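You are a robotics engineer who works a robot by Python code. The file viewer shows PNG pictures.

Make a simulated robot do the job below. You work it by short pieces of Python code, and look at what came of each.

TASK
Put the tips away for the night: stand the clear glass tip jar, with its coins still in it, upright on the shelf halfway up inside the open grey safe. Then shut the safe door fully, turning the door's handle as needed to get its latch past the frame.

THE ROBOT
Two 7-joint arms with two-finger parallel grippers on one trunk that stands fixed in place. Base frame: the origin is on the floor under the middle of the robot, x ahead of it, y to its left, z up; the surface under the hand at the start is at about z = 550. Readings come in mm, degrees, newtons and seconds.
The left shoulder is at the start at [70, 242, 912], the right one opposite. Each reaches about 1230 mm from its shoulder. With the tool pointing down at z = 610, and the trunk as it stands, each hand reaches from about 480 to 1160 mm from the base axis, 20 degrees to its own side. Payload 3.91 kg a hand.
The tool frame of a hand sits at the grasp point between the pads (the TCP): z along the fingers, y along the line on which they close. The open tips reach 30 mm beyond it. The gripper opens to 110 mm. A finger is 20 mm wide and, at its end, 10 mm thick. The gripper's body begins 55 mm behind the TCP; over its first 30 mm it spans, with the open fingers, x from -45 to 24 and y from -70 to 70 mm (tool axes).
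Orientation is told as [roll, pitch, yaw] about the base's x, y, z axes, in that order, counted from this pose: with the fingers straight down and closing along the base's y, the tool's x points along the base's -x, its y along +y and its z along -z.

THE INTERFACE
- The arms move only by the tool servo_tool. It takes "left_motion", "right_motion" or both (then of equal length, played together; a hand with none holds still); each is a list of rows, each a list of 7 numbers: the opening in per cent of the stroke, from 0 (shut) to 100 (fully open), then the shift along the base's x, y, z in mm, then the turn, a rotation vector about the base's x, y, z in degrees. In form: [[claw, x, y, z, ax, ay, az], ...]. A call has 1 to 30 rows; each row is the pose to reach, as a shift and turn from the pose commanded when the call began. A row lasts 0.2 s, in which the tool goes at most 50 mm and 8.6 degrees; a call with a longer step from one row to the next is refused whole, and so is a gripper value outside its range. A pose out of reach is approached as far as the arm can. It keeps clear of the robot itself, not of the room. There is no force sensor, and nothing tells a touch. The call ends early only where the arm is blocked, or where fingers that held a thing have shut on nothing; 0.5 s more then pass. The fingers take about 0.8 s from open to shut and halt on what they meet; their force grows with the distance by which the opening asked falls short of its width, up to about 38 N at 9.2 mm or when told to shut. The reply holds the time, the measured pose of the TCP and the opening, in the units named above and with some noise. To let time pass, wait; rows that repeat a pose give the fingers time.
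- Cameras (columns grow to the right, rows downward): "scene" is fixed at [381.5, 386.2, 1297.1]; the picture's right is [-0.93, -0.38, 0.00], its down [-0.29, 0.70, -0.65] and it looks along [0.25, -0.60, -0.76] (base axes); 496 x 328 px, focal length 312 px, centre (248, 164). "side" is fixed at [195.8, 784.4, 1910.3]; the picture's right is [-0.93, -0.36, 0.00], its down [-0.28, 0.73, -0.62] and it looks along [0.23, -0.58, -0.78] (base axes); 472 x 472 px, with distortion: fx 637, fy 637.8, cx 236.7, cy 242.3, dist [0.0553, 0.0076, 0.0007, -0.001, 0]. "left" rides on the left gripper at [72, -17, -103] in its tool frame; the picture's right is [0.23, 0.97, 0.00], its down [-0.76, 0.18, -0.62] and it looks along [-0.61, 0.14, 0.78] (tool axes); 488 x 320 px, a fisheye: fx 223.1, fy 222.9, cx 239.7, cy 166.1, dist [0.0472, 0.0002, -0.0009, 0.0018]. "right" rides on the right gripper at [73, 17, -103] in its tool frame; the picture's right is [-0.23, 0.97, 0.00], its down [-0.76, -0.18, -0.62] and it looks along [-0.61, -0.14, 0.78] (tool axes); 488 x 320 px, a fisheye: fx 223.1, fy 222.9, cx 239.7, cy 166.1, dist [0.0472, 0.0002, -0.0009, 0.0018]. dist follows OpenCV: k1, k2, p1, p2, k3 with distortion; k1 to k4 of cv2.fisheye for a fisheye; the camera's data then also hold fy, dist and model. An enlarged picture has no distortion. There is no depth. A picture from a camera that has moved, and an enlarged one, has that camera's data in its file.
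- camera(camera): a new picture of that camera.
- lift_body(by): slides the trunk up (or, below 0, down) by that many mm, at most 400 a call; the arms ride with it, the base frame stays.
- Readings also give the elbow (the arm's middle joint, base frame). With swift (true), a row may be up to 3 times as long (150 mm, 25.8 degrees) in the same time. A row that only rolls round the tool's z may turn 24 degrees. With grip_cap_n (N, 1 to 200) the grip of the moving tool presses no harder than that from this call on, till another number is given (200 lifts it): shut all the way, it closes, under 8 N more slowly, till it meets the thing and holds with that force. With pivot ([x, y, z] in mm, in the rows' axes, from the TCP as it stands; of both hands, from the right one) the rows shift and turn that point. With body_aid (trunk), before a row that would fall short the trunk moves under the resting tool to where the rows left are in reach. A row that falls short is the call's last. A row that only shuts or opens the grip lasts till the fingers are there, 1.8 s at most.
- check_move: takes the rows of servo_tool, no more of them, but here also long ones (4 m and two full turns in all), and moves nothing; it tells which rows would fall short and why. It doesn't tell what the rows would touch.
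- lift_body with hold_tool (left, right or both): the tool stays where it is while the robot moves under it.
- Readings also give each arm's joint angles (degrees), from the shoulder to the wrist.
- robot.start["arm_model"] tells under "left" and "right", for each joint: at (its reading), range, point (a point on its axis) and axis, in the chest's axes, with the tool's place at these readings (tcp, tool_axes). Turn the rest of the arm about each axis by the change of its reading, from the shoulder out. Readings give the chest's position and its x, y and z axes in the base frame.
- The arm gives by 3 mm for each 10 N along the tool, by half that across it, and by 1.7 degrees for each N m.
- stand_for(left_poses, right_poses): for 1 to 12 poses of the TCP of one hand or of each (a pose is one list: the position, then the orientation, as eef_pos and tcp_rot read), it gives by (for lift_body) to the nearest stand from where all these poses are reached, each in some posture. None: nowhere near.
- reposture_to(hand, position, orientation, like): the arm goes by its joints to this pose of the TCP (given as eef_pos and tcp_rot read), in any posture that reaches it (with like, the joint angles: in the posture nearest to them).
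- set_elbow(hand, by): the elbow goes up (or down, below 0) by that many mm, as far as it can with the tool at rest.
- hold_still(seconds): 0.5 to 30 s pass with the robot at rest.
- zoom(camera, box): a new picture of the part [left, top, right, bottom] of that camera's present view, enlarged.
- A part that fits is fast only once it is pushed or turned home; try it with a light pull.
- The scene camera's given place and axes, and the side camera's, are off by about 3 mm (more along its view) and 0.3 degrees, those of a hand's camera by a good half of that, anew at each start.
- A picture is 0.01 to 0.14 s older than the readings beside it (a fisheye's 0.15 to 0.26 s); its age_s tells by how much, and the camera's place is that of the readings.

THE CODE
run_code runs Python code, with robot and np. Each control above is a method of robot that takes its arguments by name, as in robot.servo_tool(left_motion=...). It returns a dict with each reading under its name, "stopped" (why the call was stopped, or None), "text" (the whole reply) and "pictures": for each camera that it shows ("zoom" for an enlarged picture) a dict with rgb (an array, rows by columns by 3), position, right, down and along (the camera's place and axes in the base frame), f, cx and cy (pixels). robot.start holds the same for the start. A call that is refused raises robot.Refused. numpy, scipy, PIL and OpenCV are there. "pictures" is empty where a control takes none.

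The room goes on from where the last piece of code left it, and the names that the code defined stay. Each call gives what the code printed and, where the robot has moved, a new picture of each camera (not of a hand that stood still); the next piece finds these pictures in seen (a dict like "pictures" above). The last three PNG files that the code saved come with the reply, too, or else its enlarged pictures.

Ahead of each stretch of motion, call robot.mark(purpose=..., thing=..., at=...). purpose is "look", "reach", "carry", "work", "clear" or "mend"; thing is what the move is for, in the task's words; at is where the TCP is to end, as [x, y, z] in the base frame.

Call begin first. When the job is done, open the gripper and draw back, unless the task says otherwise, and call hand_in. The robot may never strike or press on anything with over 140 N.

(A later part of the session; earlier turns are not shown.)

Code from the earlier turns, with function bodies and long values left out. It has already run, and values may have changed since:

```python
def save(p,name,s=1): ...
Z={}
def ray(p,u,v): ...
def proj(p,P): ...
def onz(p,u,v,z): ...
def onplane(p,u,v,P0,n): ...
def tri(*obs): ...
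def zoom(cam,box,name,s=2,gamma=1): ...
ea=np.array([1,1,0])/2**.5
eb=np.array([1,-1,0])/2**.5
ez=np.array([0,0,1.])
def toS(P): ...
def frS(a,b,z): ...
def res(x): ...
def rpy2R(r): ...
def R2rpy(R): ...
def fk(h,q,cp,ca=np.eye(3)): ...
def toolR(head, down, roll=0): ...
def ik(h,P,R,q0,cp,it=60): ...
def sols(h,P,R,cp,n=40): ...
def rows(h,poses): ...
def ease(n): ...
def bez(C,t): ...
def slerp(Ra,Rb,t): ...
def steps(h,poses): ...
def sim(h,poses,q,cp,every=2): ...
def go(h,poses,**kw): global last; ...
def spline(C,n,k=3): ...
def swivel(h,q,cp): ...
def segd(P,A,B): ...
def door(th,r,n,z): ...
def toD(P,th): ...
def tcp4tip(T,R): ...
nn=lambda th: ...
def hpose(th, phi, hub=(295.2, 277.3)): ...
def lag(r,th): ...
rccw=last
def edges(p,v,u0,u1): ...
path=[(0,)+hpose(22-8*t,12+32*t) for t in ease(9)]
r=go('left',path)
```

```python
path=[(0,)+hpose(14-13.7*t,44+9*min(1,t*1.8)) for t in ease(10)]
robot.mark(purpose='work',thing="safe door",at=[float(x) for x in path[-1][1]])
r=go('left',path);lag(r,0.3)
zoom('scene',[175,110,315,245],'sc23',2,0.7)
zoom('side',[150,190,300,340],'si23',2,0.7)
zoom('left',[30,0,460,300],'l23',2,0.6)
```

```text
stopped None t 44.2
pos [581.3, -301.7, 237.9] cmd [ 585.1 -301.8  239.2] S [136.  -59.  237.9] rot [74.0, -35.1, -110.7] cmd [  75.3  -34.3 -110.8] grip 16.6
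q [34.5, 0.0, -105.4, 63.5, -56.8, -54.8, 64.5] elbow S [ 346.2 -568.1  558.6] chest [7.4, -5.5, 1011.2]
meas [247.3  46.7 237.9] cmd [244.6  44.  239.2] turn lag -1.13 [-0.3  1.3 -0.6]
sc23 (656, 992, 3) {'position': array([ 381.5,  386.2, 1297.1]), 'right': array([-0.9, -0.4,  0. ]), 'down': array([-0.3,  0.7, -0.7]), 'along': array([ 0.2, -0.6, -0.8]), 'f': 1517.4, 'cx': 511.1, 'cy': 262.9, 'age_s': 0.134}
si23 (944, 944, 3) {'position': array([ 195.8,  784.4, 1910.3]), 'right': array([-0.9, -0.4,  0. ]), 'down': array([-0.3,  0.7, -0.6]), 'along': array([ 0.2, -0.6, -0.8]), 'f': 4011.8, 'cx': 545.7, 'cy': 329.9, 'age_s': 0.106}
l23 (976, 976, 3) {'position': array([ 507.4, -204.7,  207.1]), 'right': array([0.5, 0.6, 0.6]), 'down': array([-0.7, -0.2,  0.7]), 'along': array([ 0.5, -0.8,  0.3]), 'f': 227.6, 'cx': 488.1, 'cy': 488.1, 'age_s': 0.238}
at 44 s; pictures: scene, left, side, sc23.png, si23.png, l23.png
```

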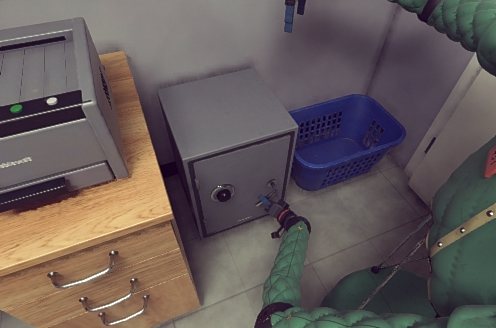

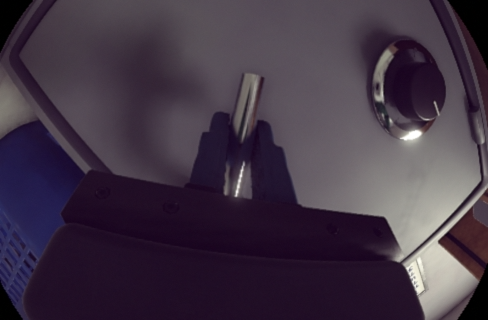

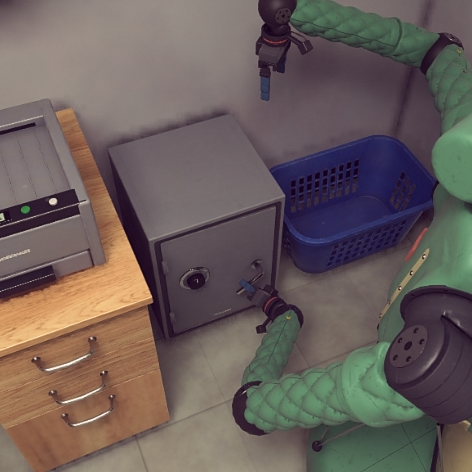

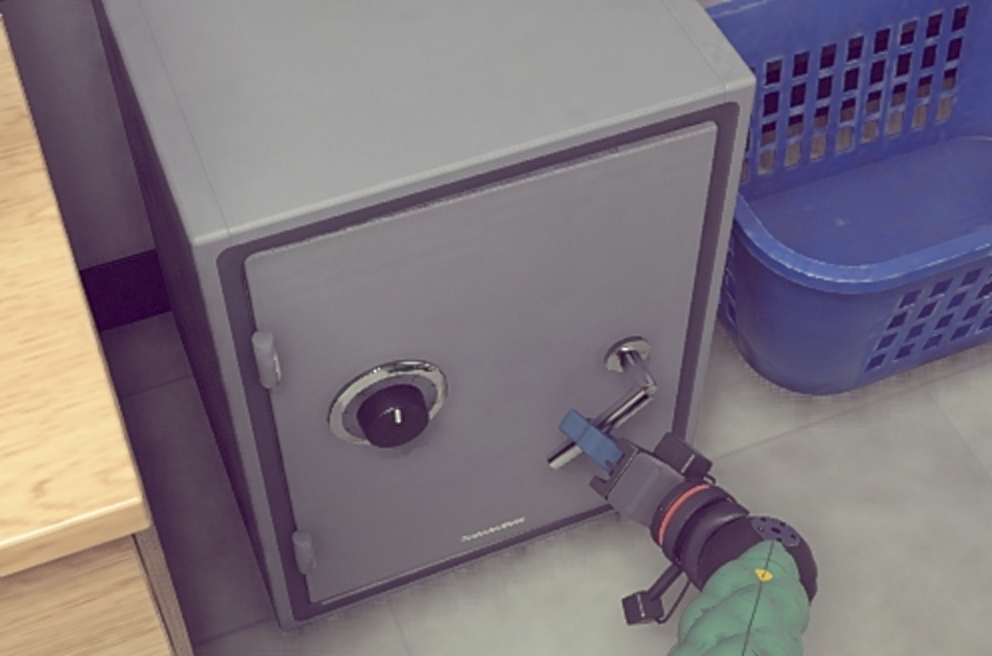

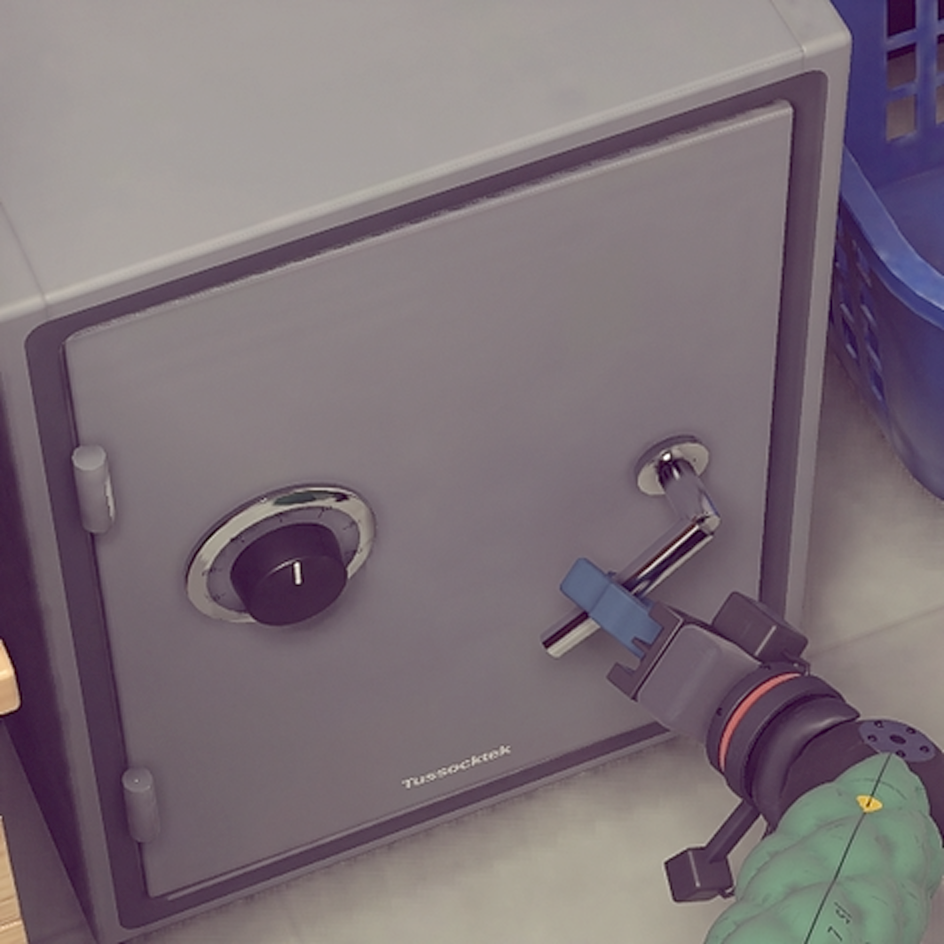

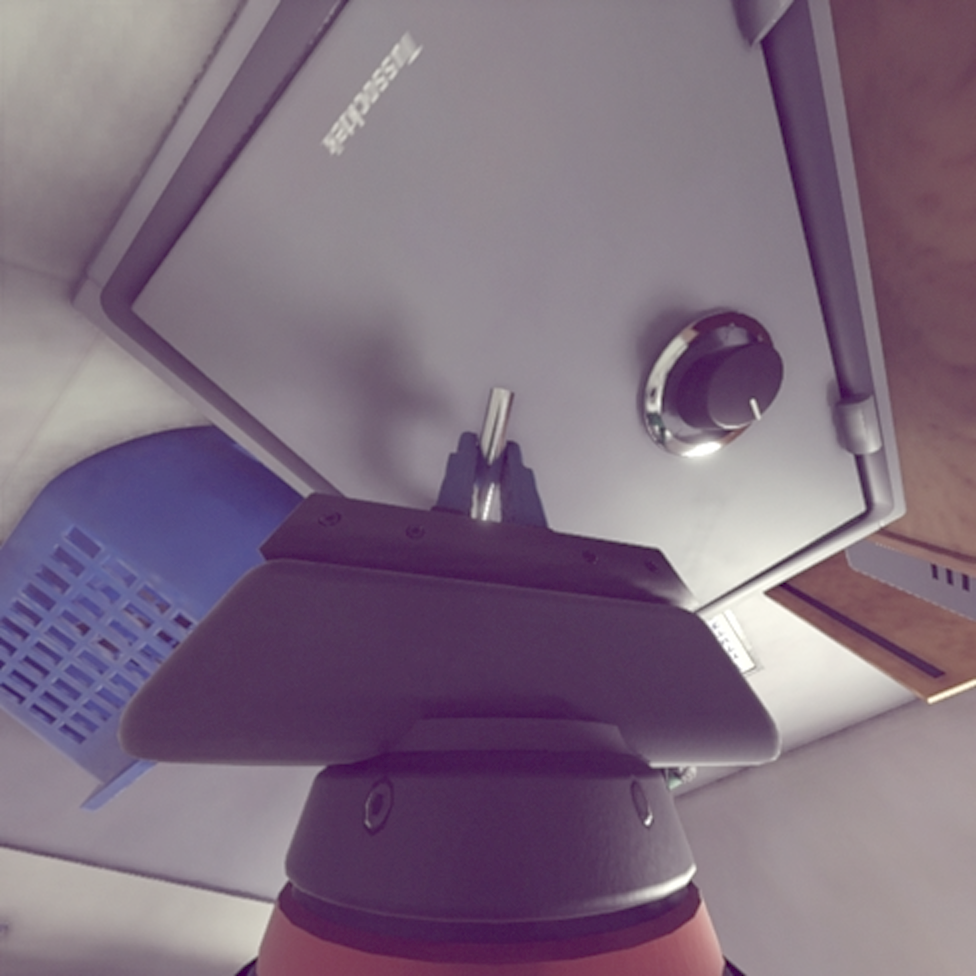

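```python
si23,sc23=Z['si23'],Z['sc23']
def angle(p,a,b,z):
    A_,B_=toS(onz(p,*a,z)),toS(onz(p,*b,z));d=A_-B_;return A_,B_,round(np.degrees(np.arctan2(d[1],d[0])),2)
print(angle(si23,(72,344),(790,110),517),angle(si23,(48,305),(803,55),547))
print(angle(sc23,(250,261),(716,126),517),angle(sc23,(228,234),(724,88),547))
zoom('side',[255,195,295,235],'si24',2,0.7)
zoom('side',[148,225,188,265],'si25',2,0.7)
zoom('right',[245,0,400,130],'r24',2,0.7)
```

```text
(array([381.4,  -7.1, 517. ]), array([ 29.9, -10. , 517. ]), np.float64(0.48)) (array([389.1,  -5.9, 547. ]), array([ 22.6,  -5.4, 547. ]), np.float64(-0.07))
(array([384.9,   2.1, 517. ]), array([ 31.9,  -3.6, 517. ]), np.float64(0.93)) (array([395.4,   4.1, 547. ]), array([ 25.5,   2.8, 547. ]), np.float64(0.2))
si24 (944, 944, 3) {'position': array([ 195.8,  784.4, 1910.3]), 'right': array([-0.9, -0.4,  0. ]), 'down': array([-0.3,  0.7, -0.6]), 'along': array([ 0.2, -0.6, -0.8]), 'f': 15034.4, 'cx': -432.3, 'cy': 1116.3, 'age_s': 0.106}
si25 (944, 944, 3) {'position': array([ 195.8,  784.4, 1910.3]), 'right': array([-0.9, -0.4,  0. ]), 'down': array([-0.3,  0.7, -0.6]), 'along': array([ 0.2, -0.6, -0.8]), 'f': 15065.0, 'cx': 2094.5, 'cy': 408.7, 'age_s': 0.106}
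r24 (976, 976, 3) {'position': array([ 529. , -481.9, 1006.5]), 'right': array([0.2, 1. , 0. ]), 'down': array([ 0.8, -0.2,  0.6]), 'along': array([ 0.6, -0.1, -0.8]), 'f': 947.4, 'cx': -22.3, 'cy': 1083.1, 'age_s': 0.249}
at 44 s; pictures: si24.png, si25.png, r24.png
```

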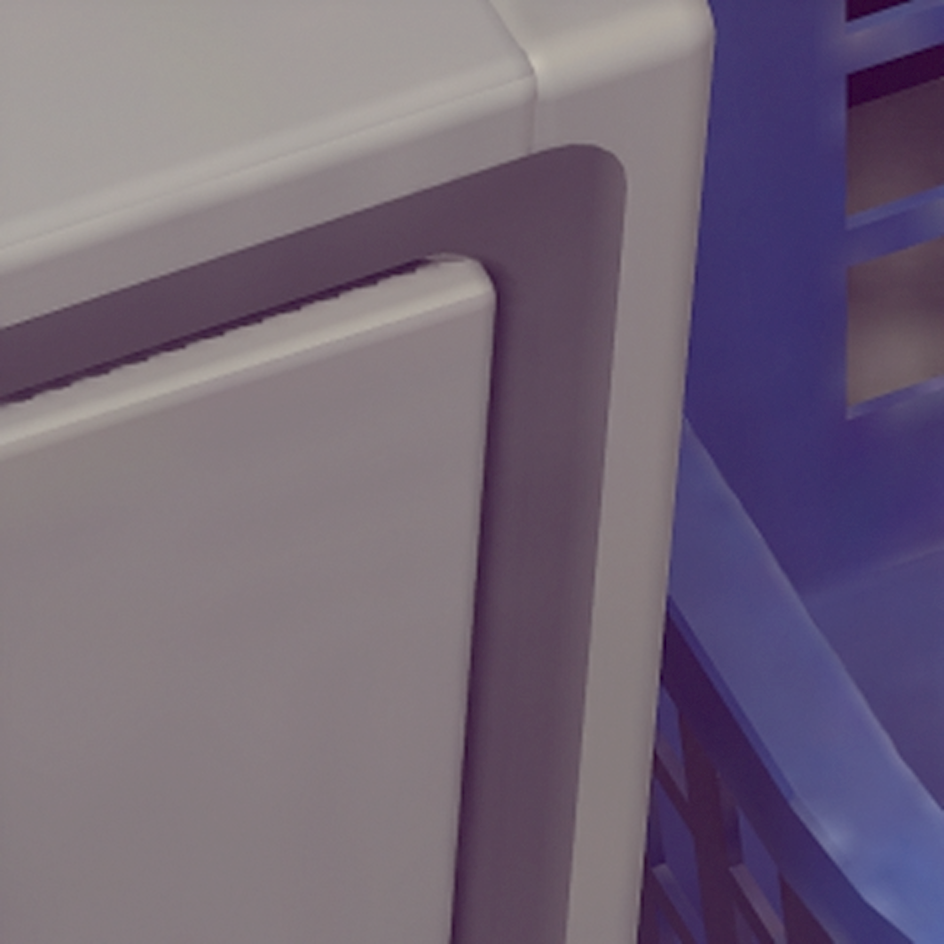

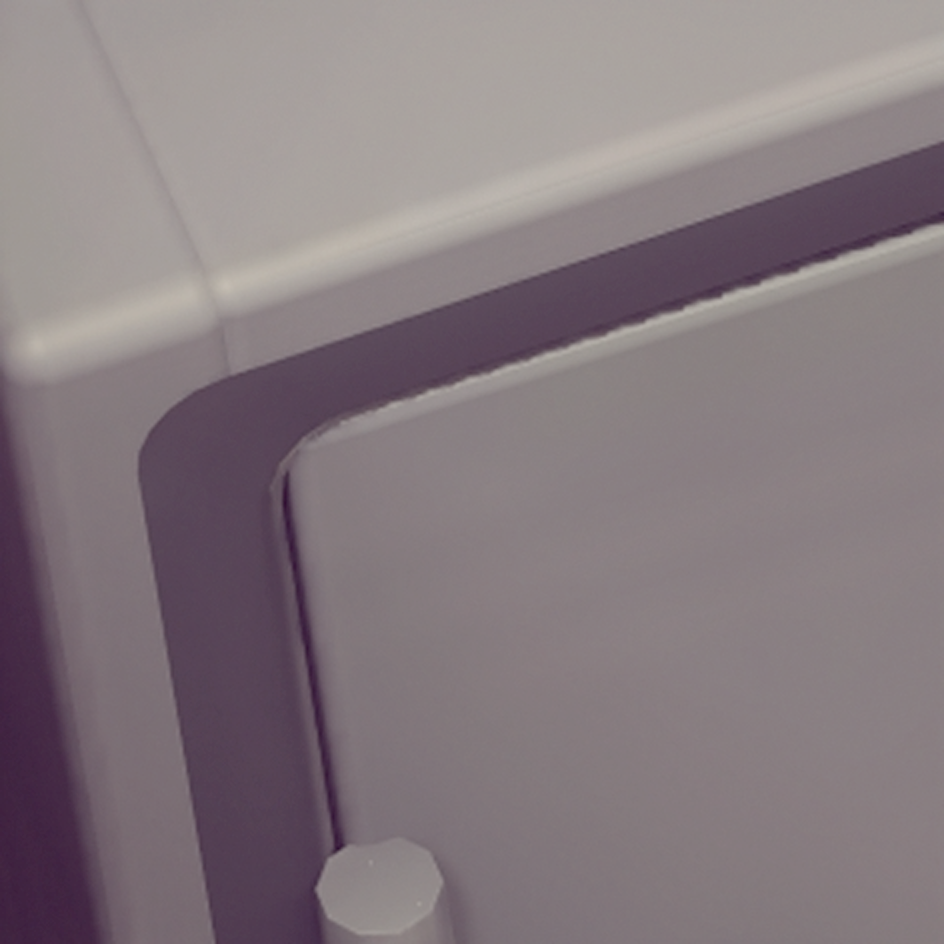

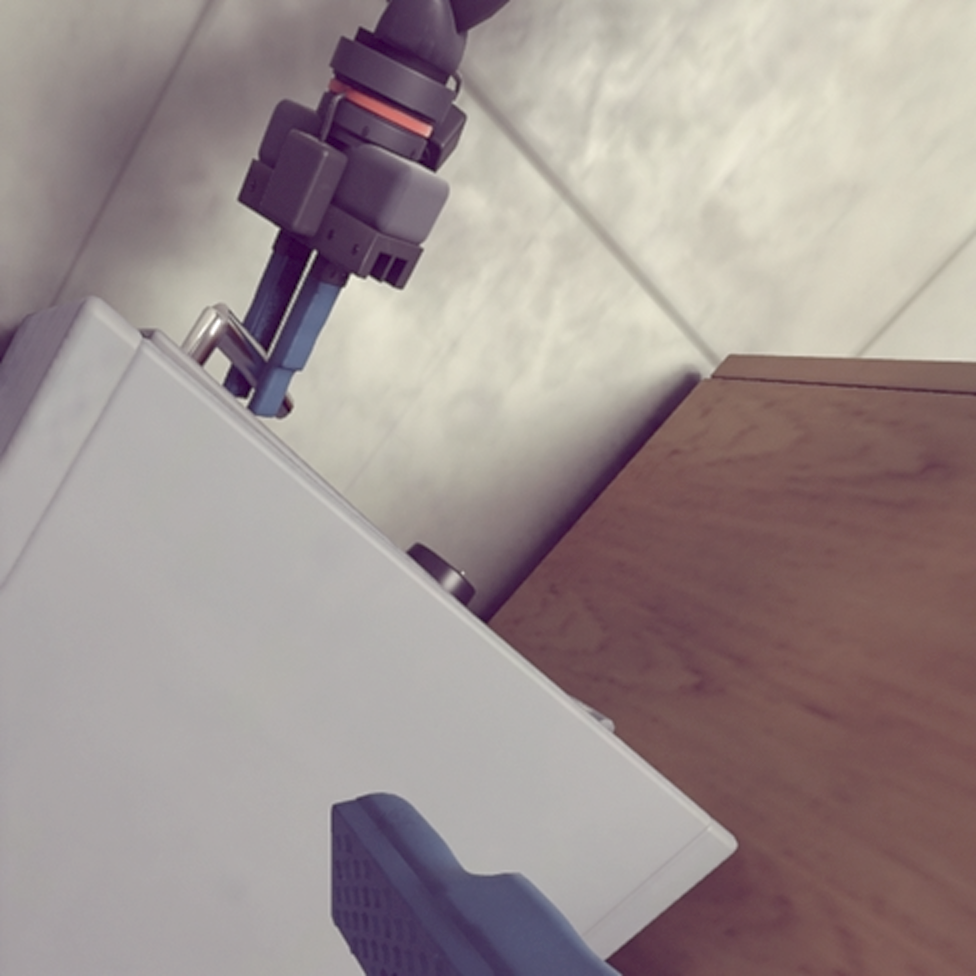

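```python
path=[(0,)+hpose(t,53) for t in(-0.1,-0.5,-0.9)]
robot.mark(purpose='work',thing="safe door",at=[float(x) for x in path[-1][1]])
r=go('left',path);lag(r,-0.9)
zoom('side',[255,195,295,235],'si26',2,0.7)
zoom('right',[245,0,400,130],'r26',2,0.7)
```

```text
stopped None t 45.1
pos [583.5, -305.6, 238.2] cmd [ 588.1 -306.1  239.2] S [134.8 -54.7 238.2] rot [74.3, -35.0, -109.6] cmd [  75.3  -34.3 -109.6] grip 16.6
q [34.1, -0.7, -104.9, 62.7, -56.6, -55.4, 64.3] elbow S [ 336.4 -566.4  563.6] chest [7.3, -5.3, 1011.1]
meas [247.5  47.6 238.2] cmd [244.6  44.  239.2] turn lag -0.94 [-0.4  1.  -0.5]
si26 (944, 944, 3) {'position': array([ 195.8,  784.4, 1910.3]), 'right': array([-0.9, -0.4,  0. ]), 'down': array([-0.3,  0.7, -0.6]), 'along': array([ 0.2, -0.6, -0.8]), 'f': 15034.4, 'cx': -432.3, 'cy': 1116.3, 'age_s': 0.12}
r26 (976, 976, 3) {'position': array([ 529.1, -481.7, 1006.4]), 'right': array([0.2, 1. , 0. ]), 'down': array([ 0.8, -0.2,  0.6]), 'along': array([ 0.6, -0.1, -0.8]), 'f': 947.4, 'cx': -22.3, 'cy': 1083.1, 'age_s': 0.229}
at 45 s; pictures: scene, left, side, si26.png, r26.png
```

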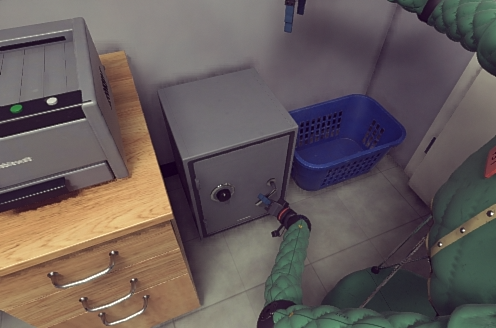

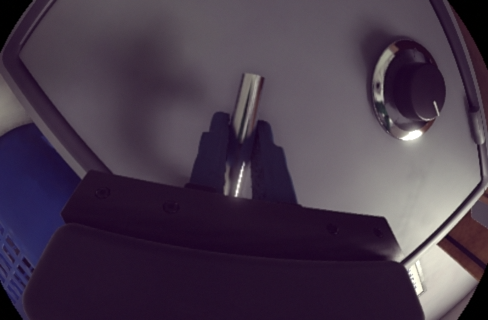

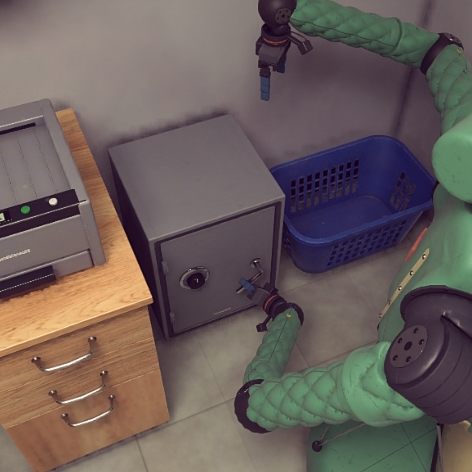

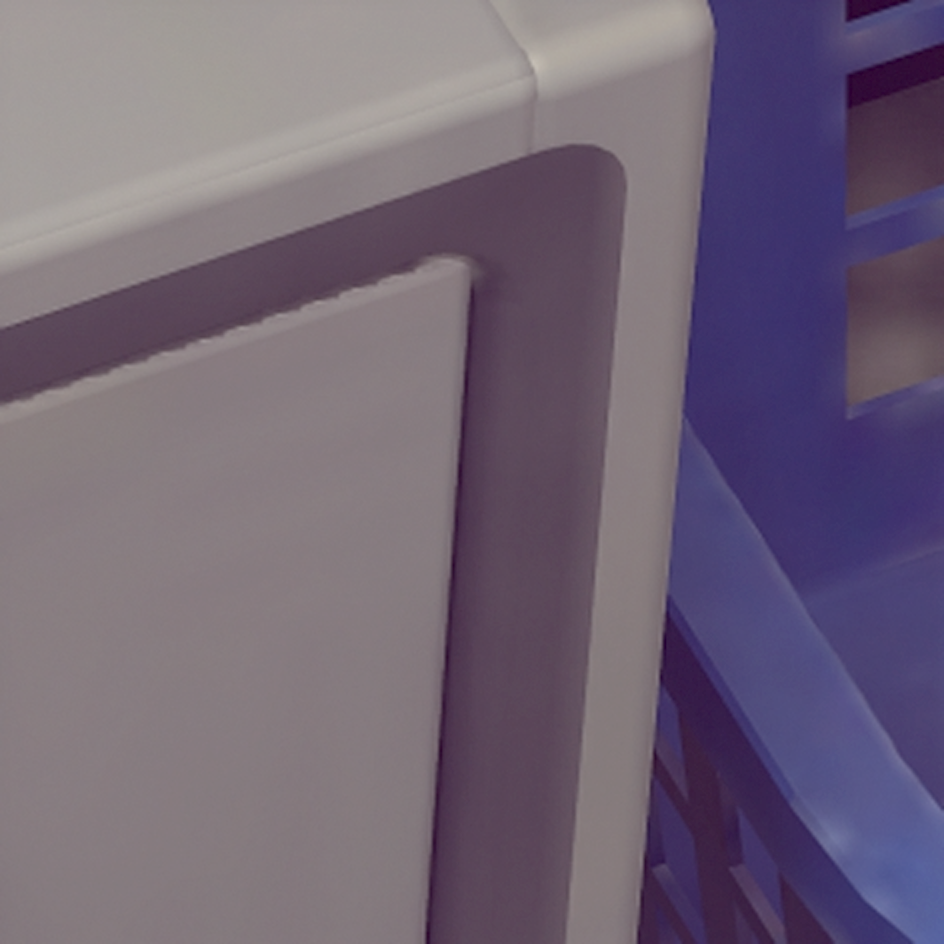

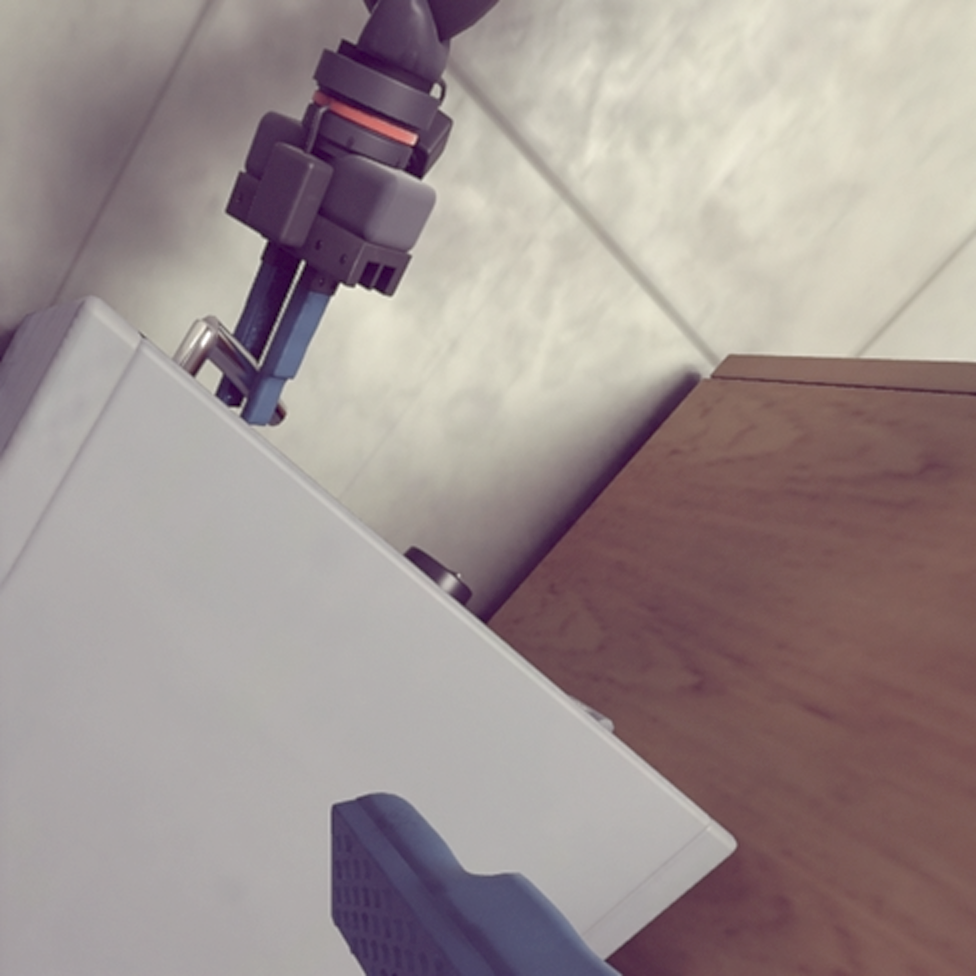

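```python
path=[(0,)+hpose(-0.9+0.4*t,53*(1-t)) for t in ease(11)];print(steps('left',path))
robot.mark(purpose='work',thing="door's handle",at=[float(x) for x in path[-1][1]])
r=go('left',path);lag(r,-0.5)
zoom('side',[255,195,295,235],'si27',2,0.7)
zoom('left',[110,0,370,230],'l27',2,0.6)
zoom('side',[150,190,300,340],'si28',2,0.7)
```

```text
(np.float64(7.245144127179883), np.float64(6.589297262443431))
stopped None t 47.6
pos [553.0, -336.5, 214.9] cmd [ 551.7 -340.7  214. ] S [ 91.4 -54.4 214.9] rot [4.9, -69.8, -49.0] cmd [ -0.  -70.  -44.8] grip 16.6
q [30.9, 0.4, -98.7, 62.9, -59.5, -35.9, 108.5] elbow S [ 329.  -592.8  541.1] chest [6.8, -6.0, 1010.0]
meas [291.3  46.  214.9] cmd [295.2  44.  214. ] turn lag 1.69 [ 1.3 -1.1  0.4]
si27 (944, 944, 3) {'position': array([ 195.8,  784.4, 1910.3]), 'right': array([-0.9, -0.4,  0. ]), 'down': array([-0.3,  0.7, -0.6]), 'along': array([ 0.2, -0.6, -0.8]), 'f': 15034.4, 'cx': -432.3, 'cy': 1116.3, 'age_s': 0.129}
l27 (976, 976, 3) {'position': array([ 454.7, -263.3,  183.3]), 'right': array([ 0.6,  0.8, -0.2]), 'down': array([-0.1,  0.3,  0.9]), 'along': array([ 0.8, -0.6,  0.3]), 'f': 616.0, 'cx': 486.7, 'cy': 699.7, 'age_s': 0.227}
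si28 (944, 944, 3) {'position': array([ 195.8,  784.4, 1910.3]), 'right': array([-0.9, -0.4,  0. ]), 'down': array([-0.3,  0.7, -0.6]), 'along': array([ 0.2, -0.6, -0.8]), 'f': 4011.8, 'cx': 545.7, 'cy': 329.9, 'age_s': 0.129}
at 48 s; pictures: scene, left, side, si27.png, l27.png, si28.png
```

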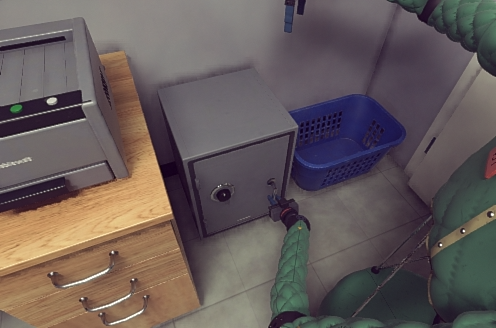

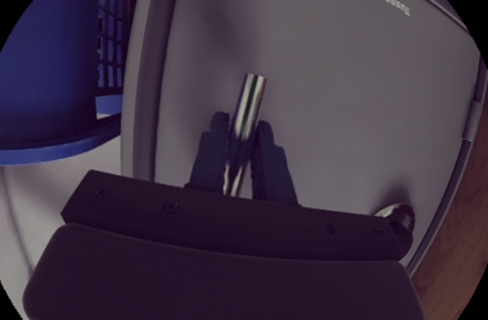

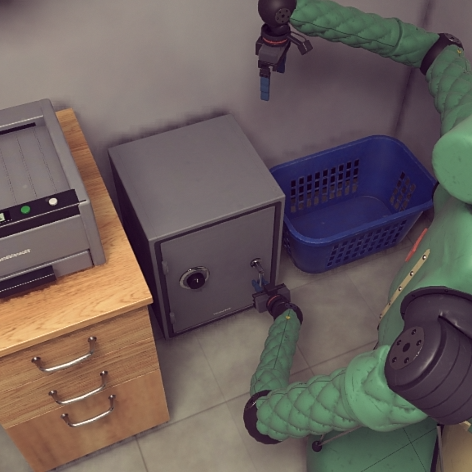

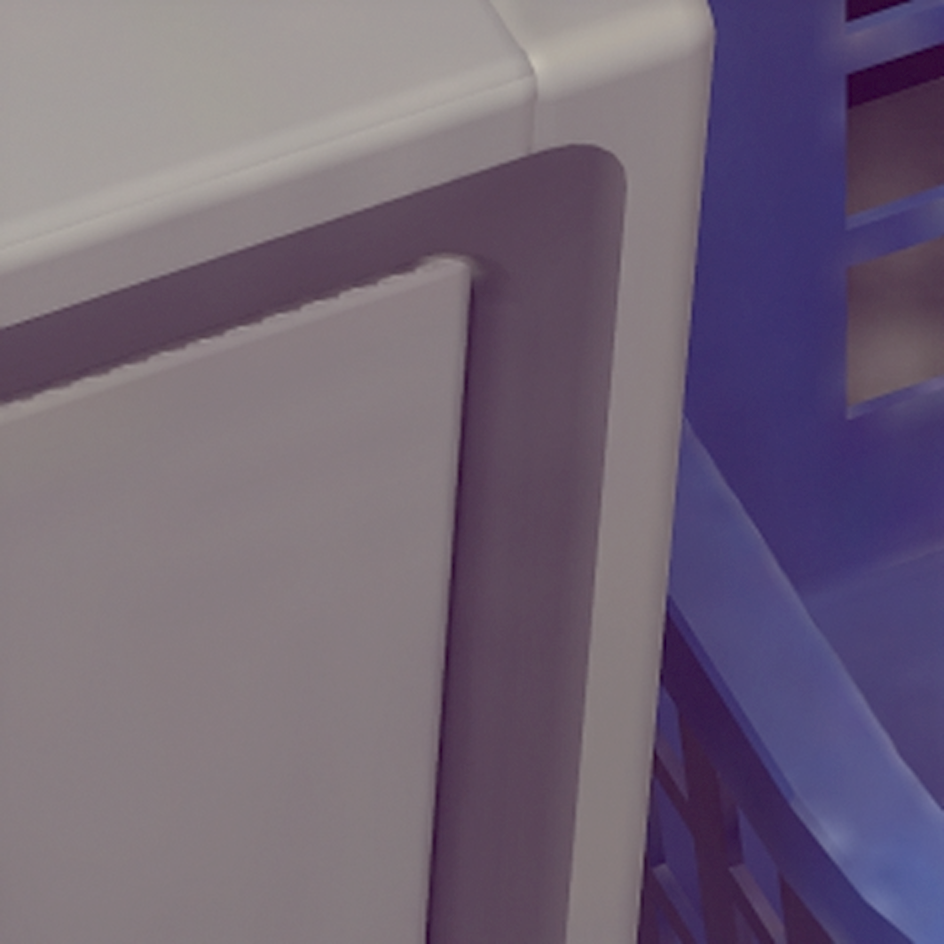

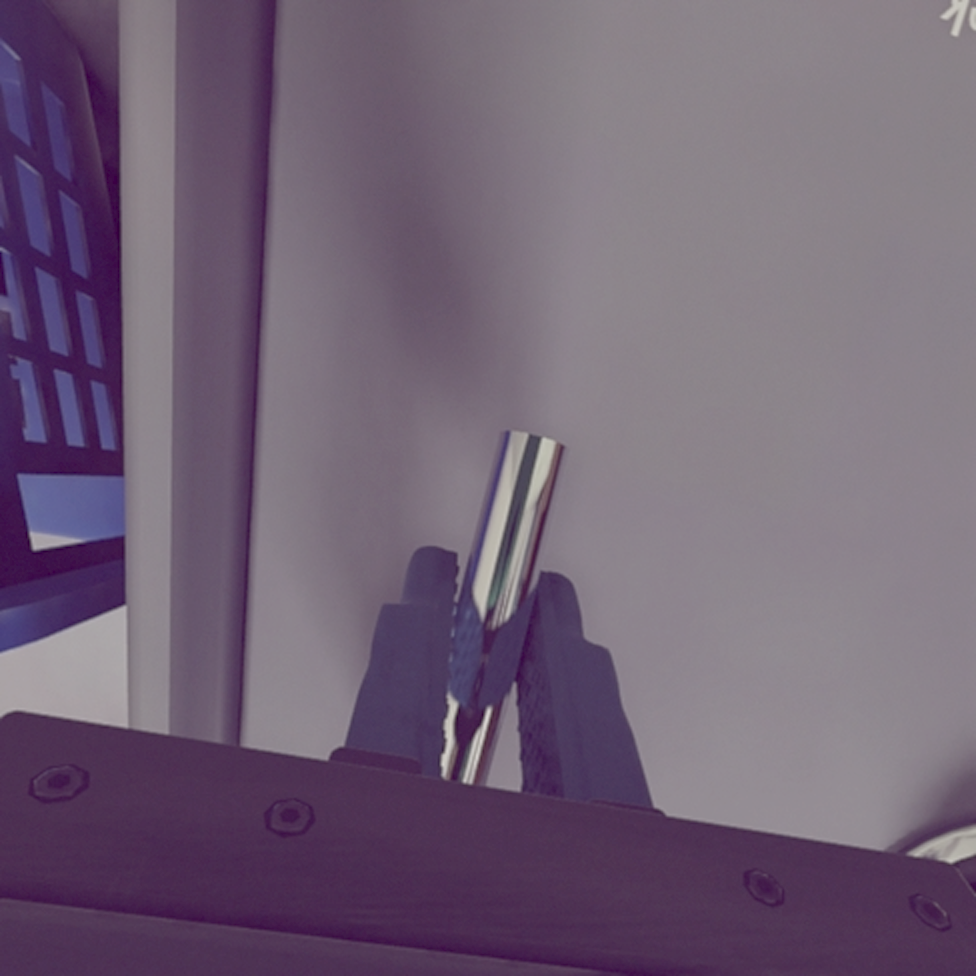

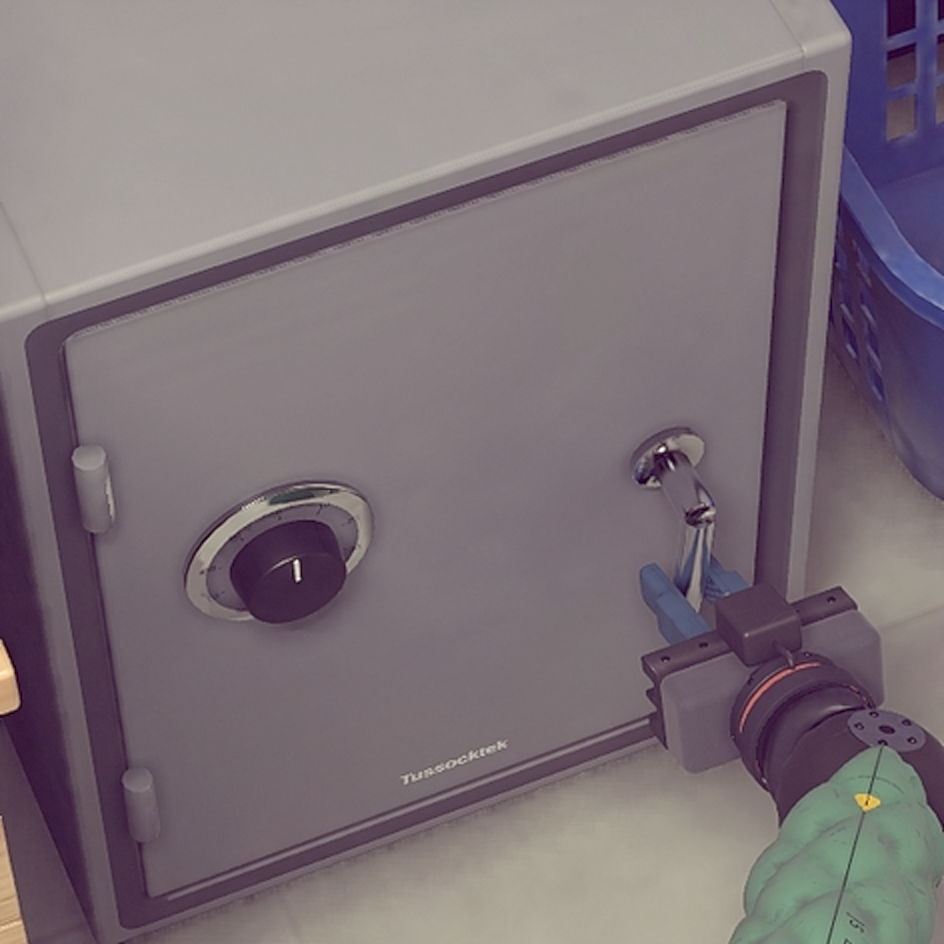

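```python
P,R=hpose(-0.5,-2.5)
robot.mark(purpose='work',thing="door's handle",at=[float(x) for x in P])
r=go('left',[(0,P,R)])
END=P-eb*150+ea*35+ez*90
pts=spline([P,P-eb*80+ez*10,END],9)
path=[(70,P,R)]+[(min(100,70+5*(i+1)),p,R) for i,p in enumerate(pts)]
c=robot.check_move(left_motion=rows('left',path))['text'];print(c)
if c.startswith('every'):
    robot.mark(purpose='clear',thing="door's handle",at=[float(x) for x in END])
    r=go('left',path)
    zoom('side',[255,195,295,235],'si29',2,0.7)
    zoom('side',[150,190,300,340],'si30',2,0.7)
```

```text
stopped None t 48.2
pos [552.0, -338.3, 215.0] cmd [ 549.7 -342.7  214.1] S [ 89.4 -53.9 215. ] rot [-2.3, -69.9, -42.4] cmd [ -7.3 -69.9 -38. ] grip 16.6
q [30.6, 0.4, -98.2, 62.9, -60.2, -34.8, 110.9] elbow S [ 325.4 -590.   542.2] chest [6.8, -6.0, 1009.9]
every row is in reach
stopped None t 51.0
pos [469.3, -209.8, 305.5] cmd [ 468.4 -211.9  304.1] S [ 121.8 -203.2  305.5] rot [-7.3, -69.8, -37.9] cmd [ -7.3 -69.9 -38. ] grip 110.0
q [31.0, 19.0, -100.1, 93.9, -51.5, -43.0, 98.2] elbow S [ 446.9 -719.3  561.1] chest [6.8, -4.6, 1012.0]
si29 (944, 944, 3) {'position': array([ 195.8,  784.4, 1910.3]), 'right': array([-0.9, -0.4,  0. ]), 'down': array([-0.3,  0.7, -0.6]), 'along': array([ 0.2, -0.6, -0.8]), 'f': 15034.4, 'cx': -432.3, 'cy': 1116.3, 'age_s': 0.118}
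si30 (944, 944, 3) {'position': array([ 195.8,  784.4, 1910.3]), 'right': array([-0.9, -0.4,  0. ]), 'down': array([-0.3,  0.7, -0.6]), 'along': array([ 0.2, -0.6, -0.8]), 'f': 4011.8, 'cx': 545.7, 'cy': 329.9, 'age_s': 0.118}
at 51 s; pictures: scene, left, side, si29.png, si30.png
```

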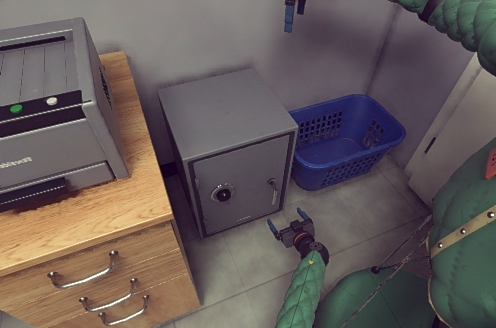

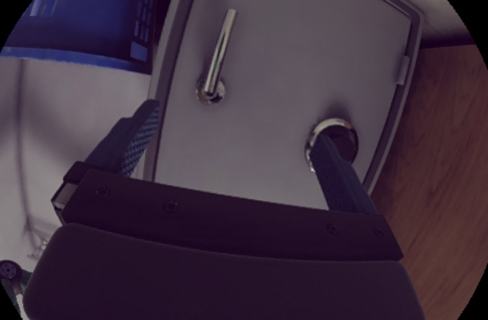

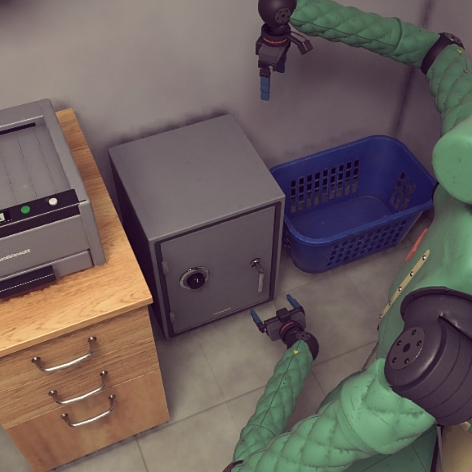

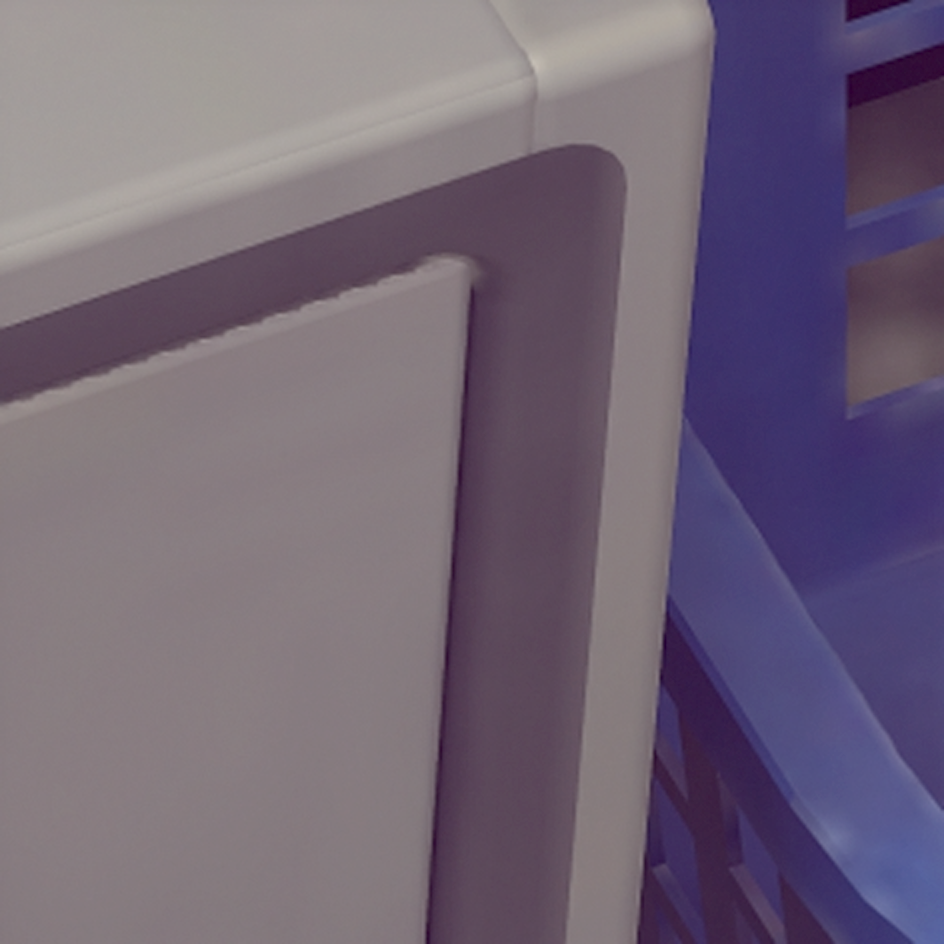

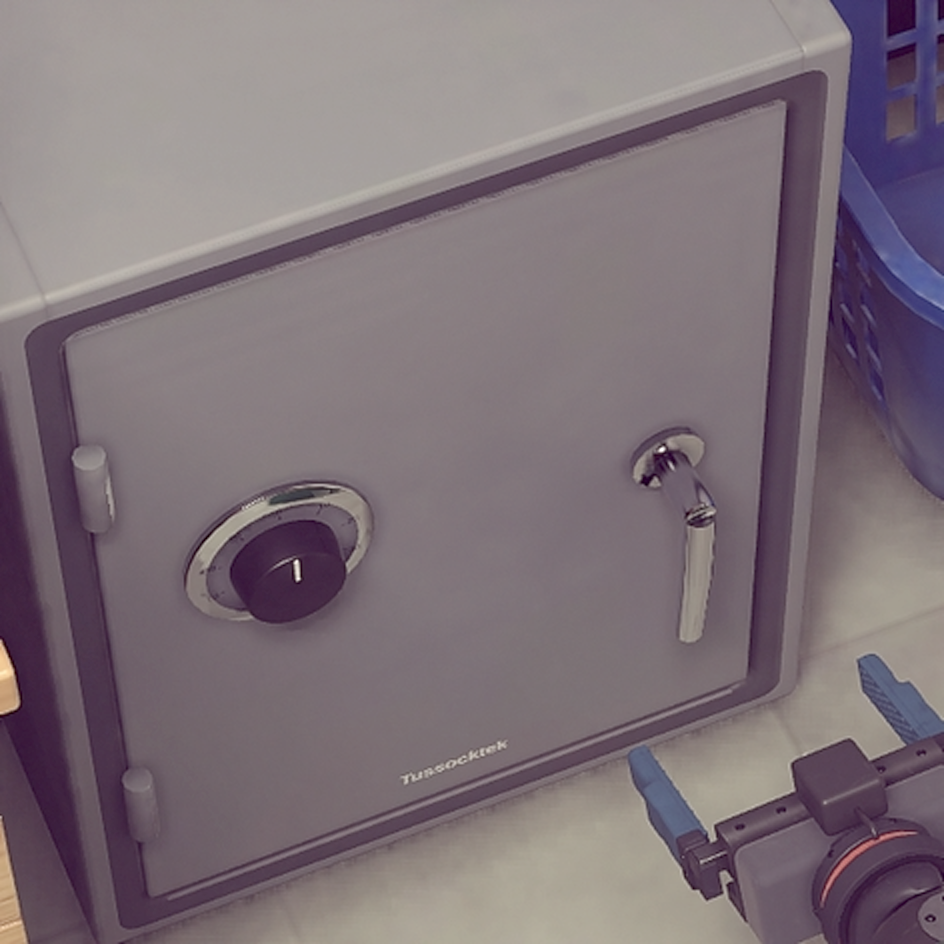

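Request:
hand_in()

```text
Handed in.
```

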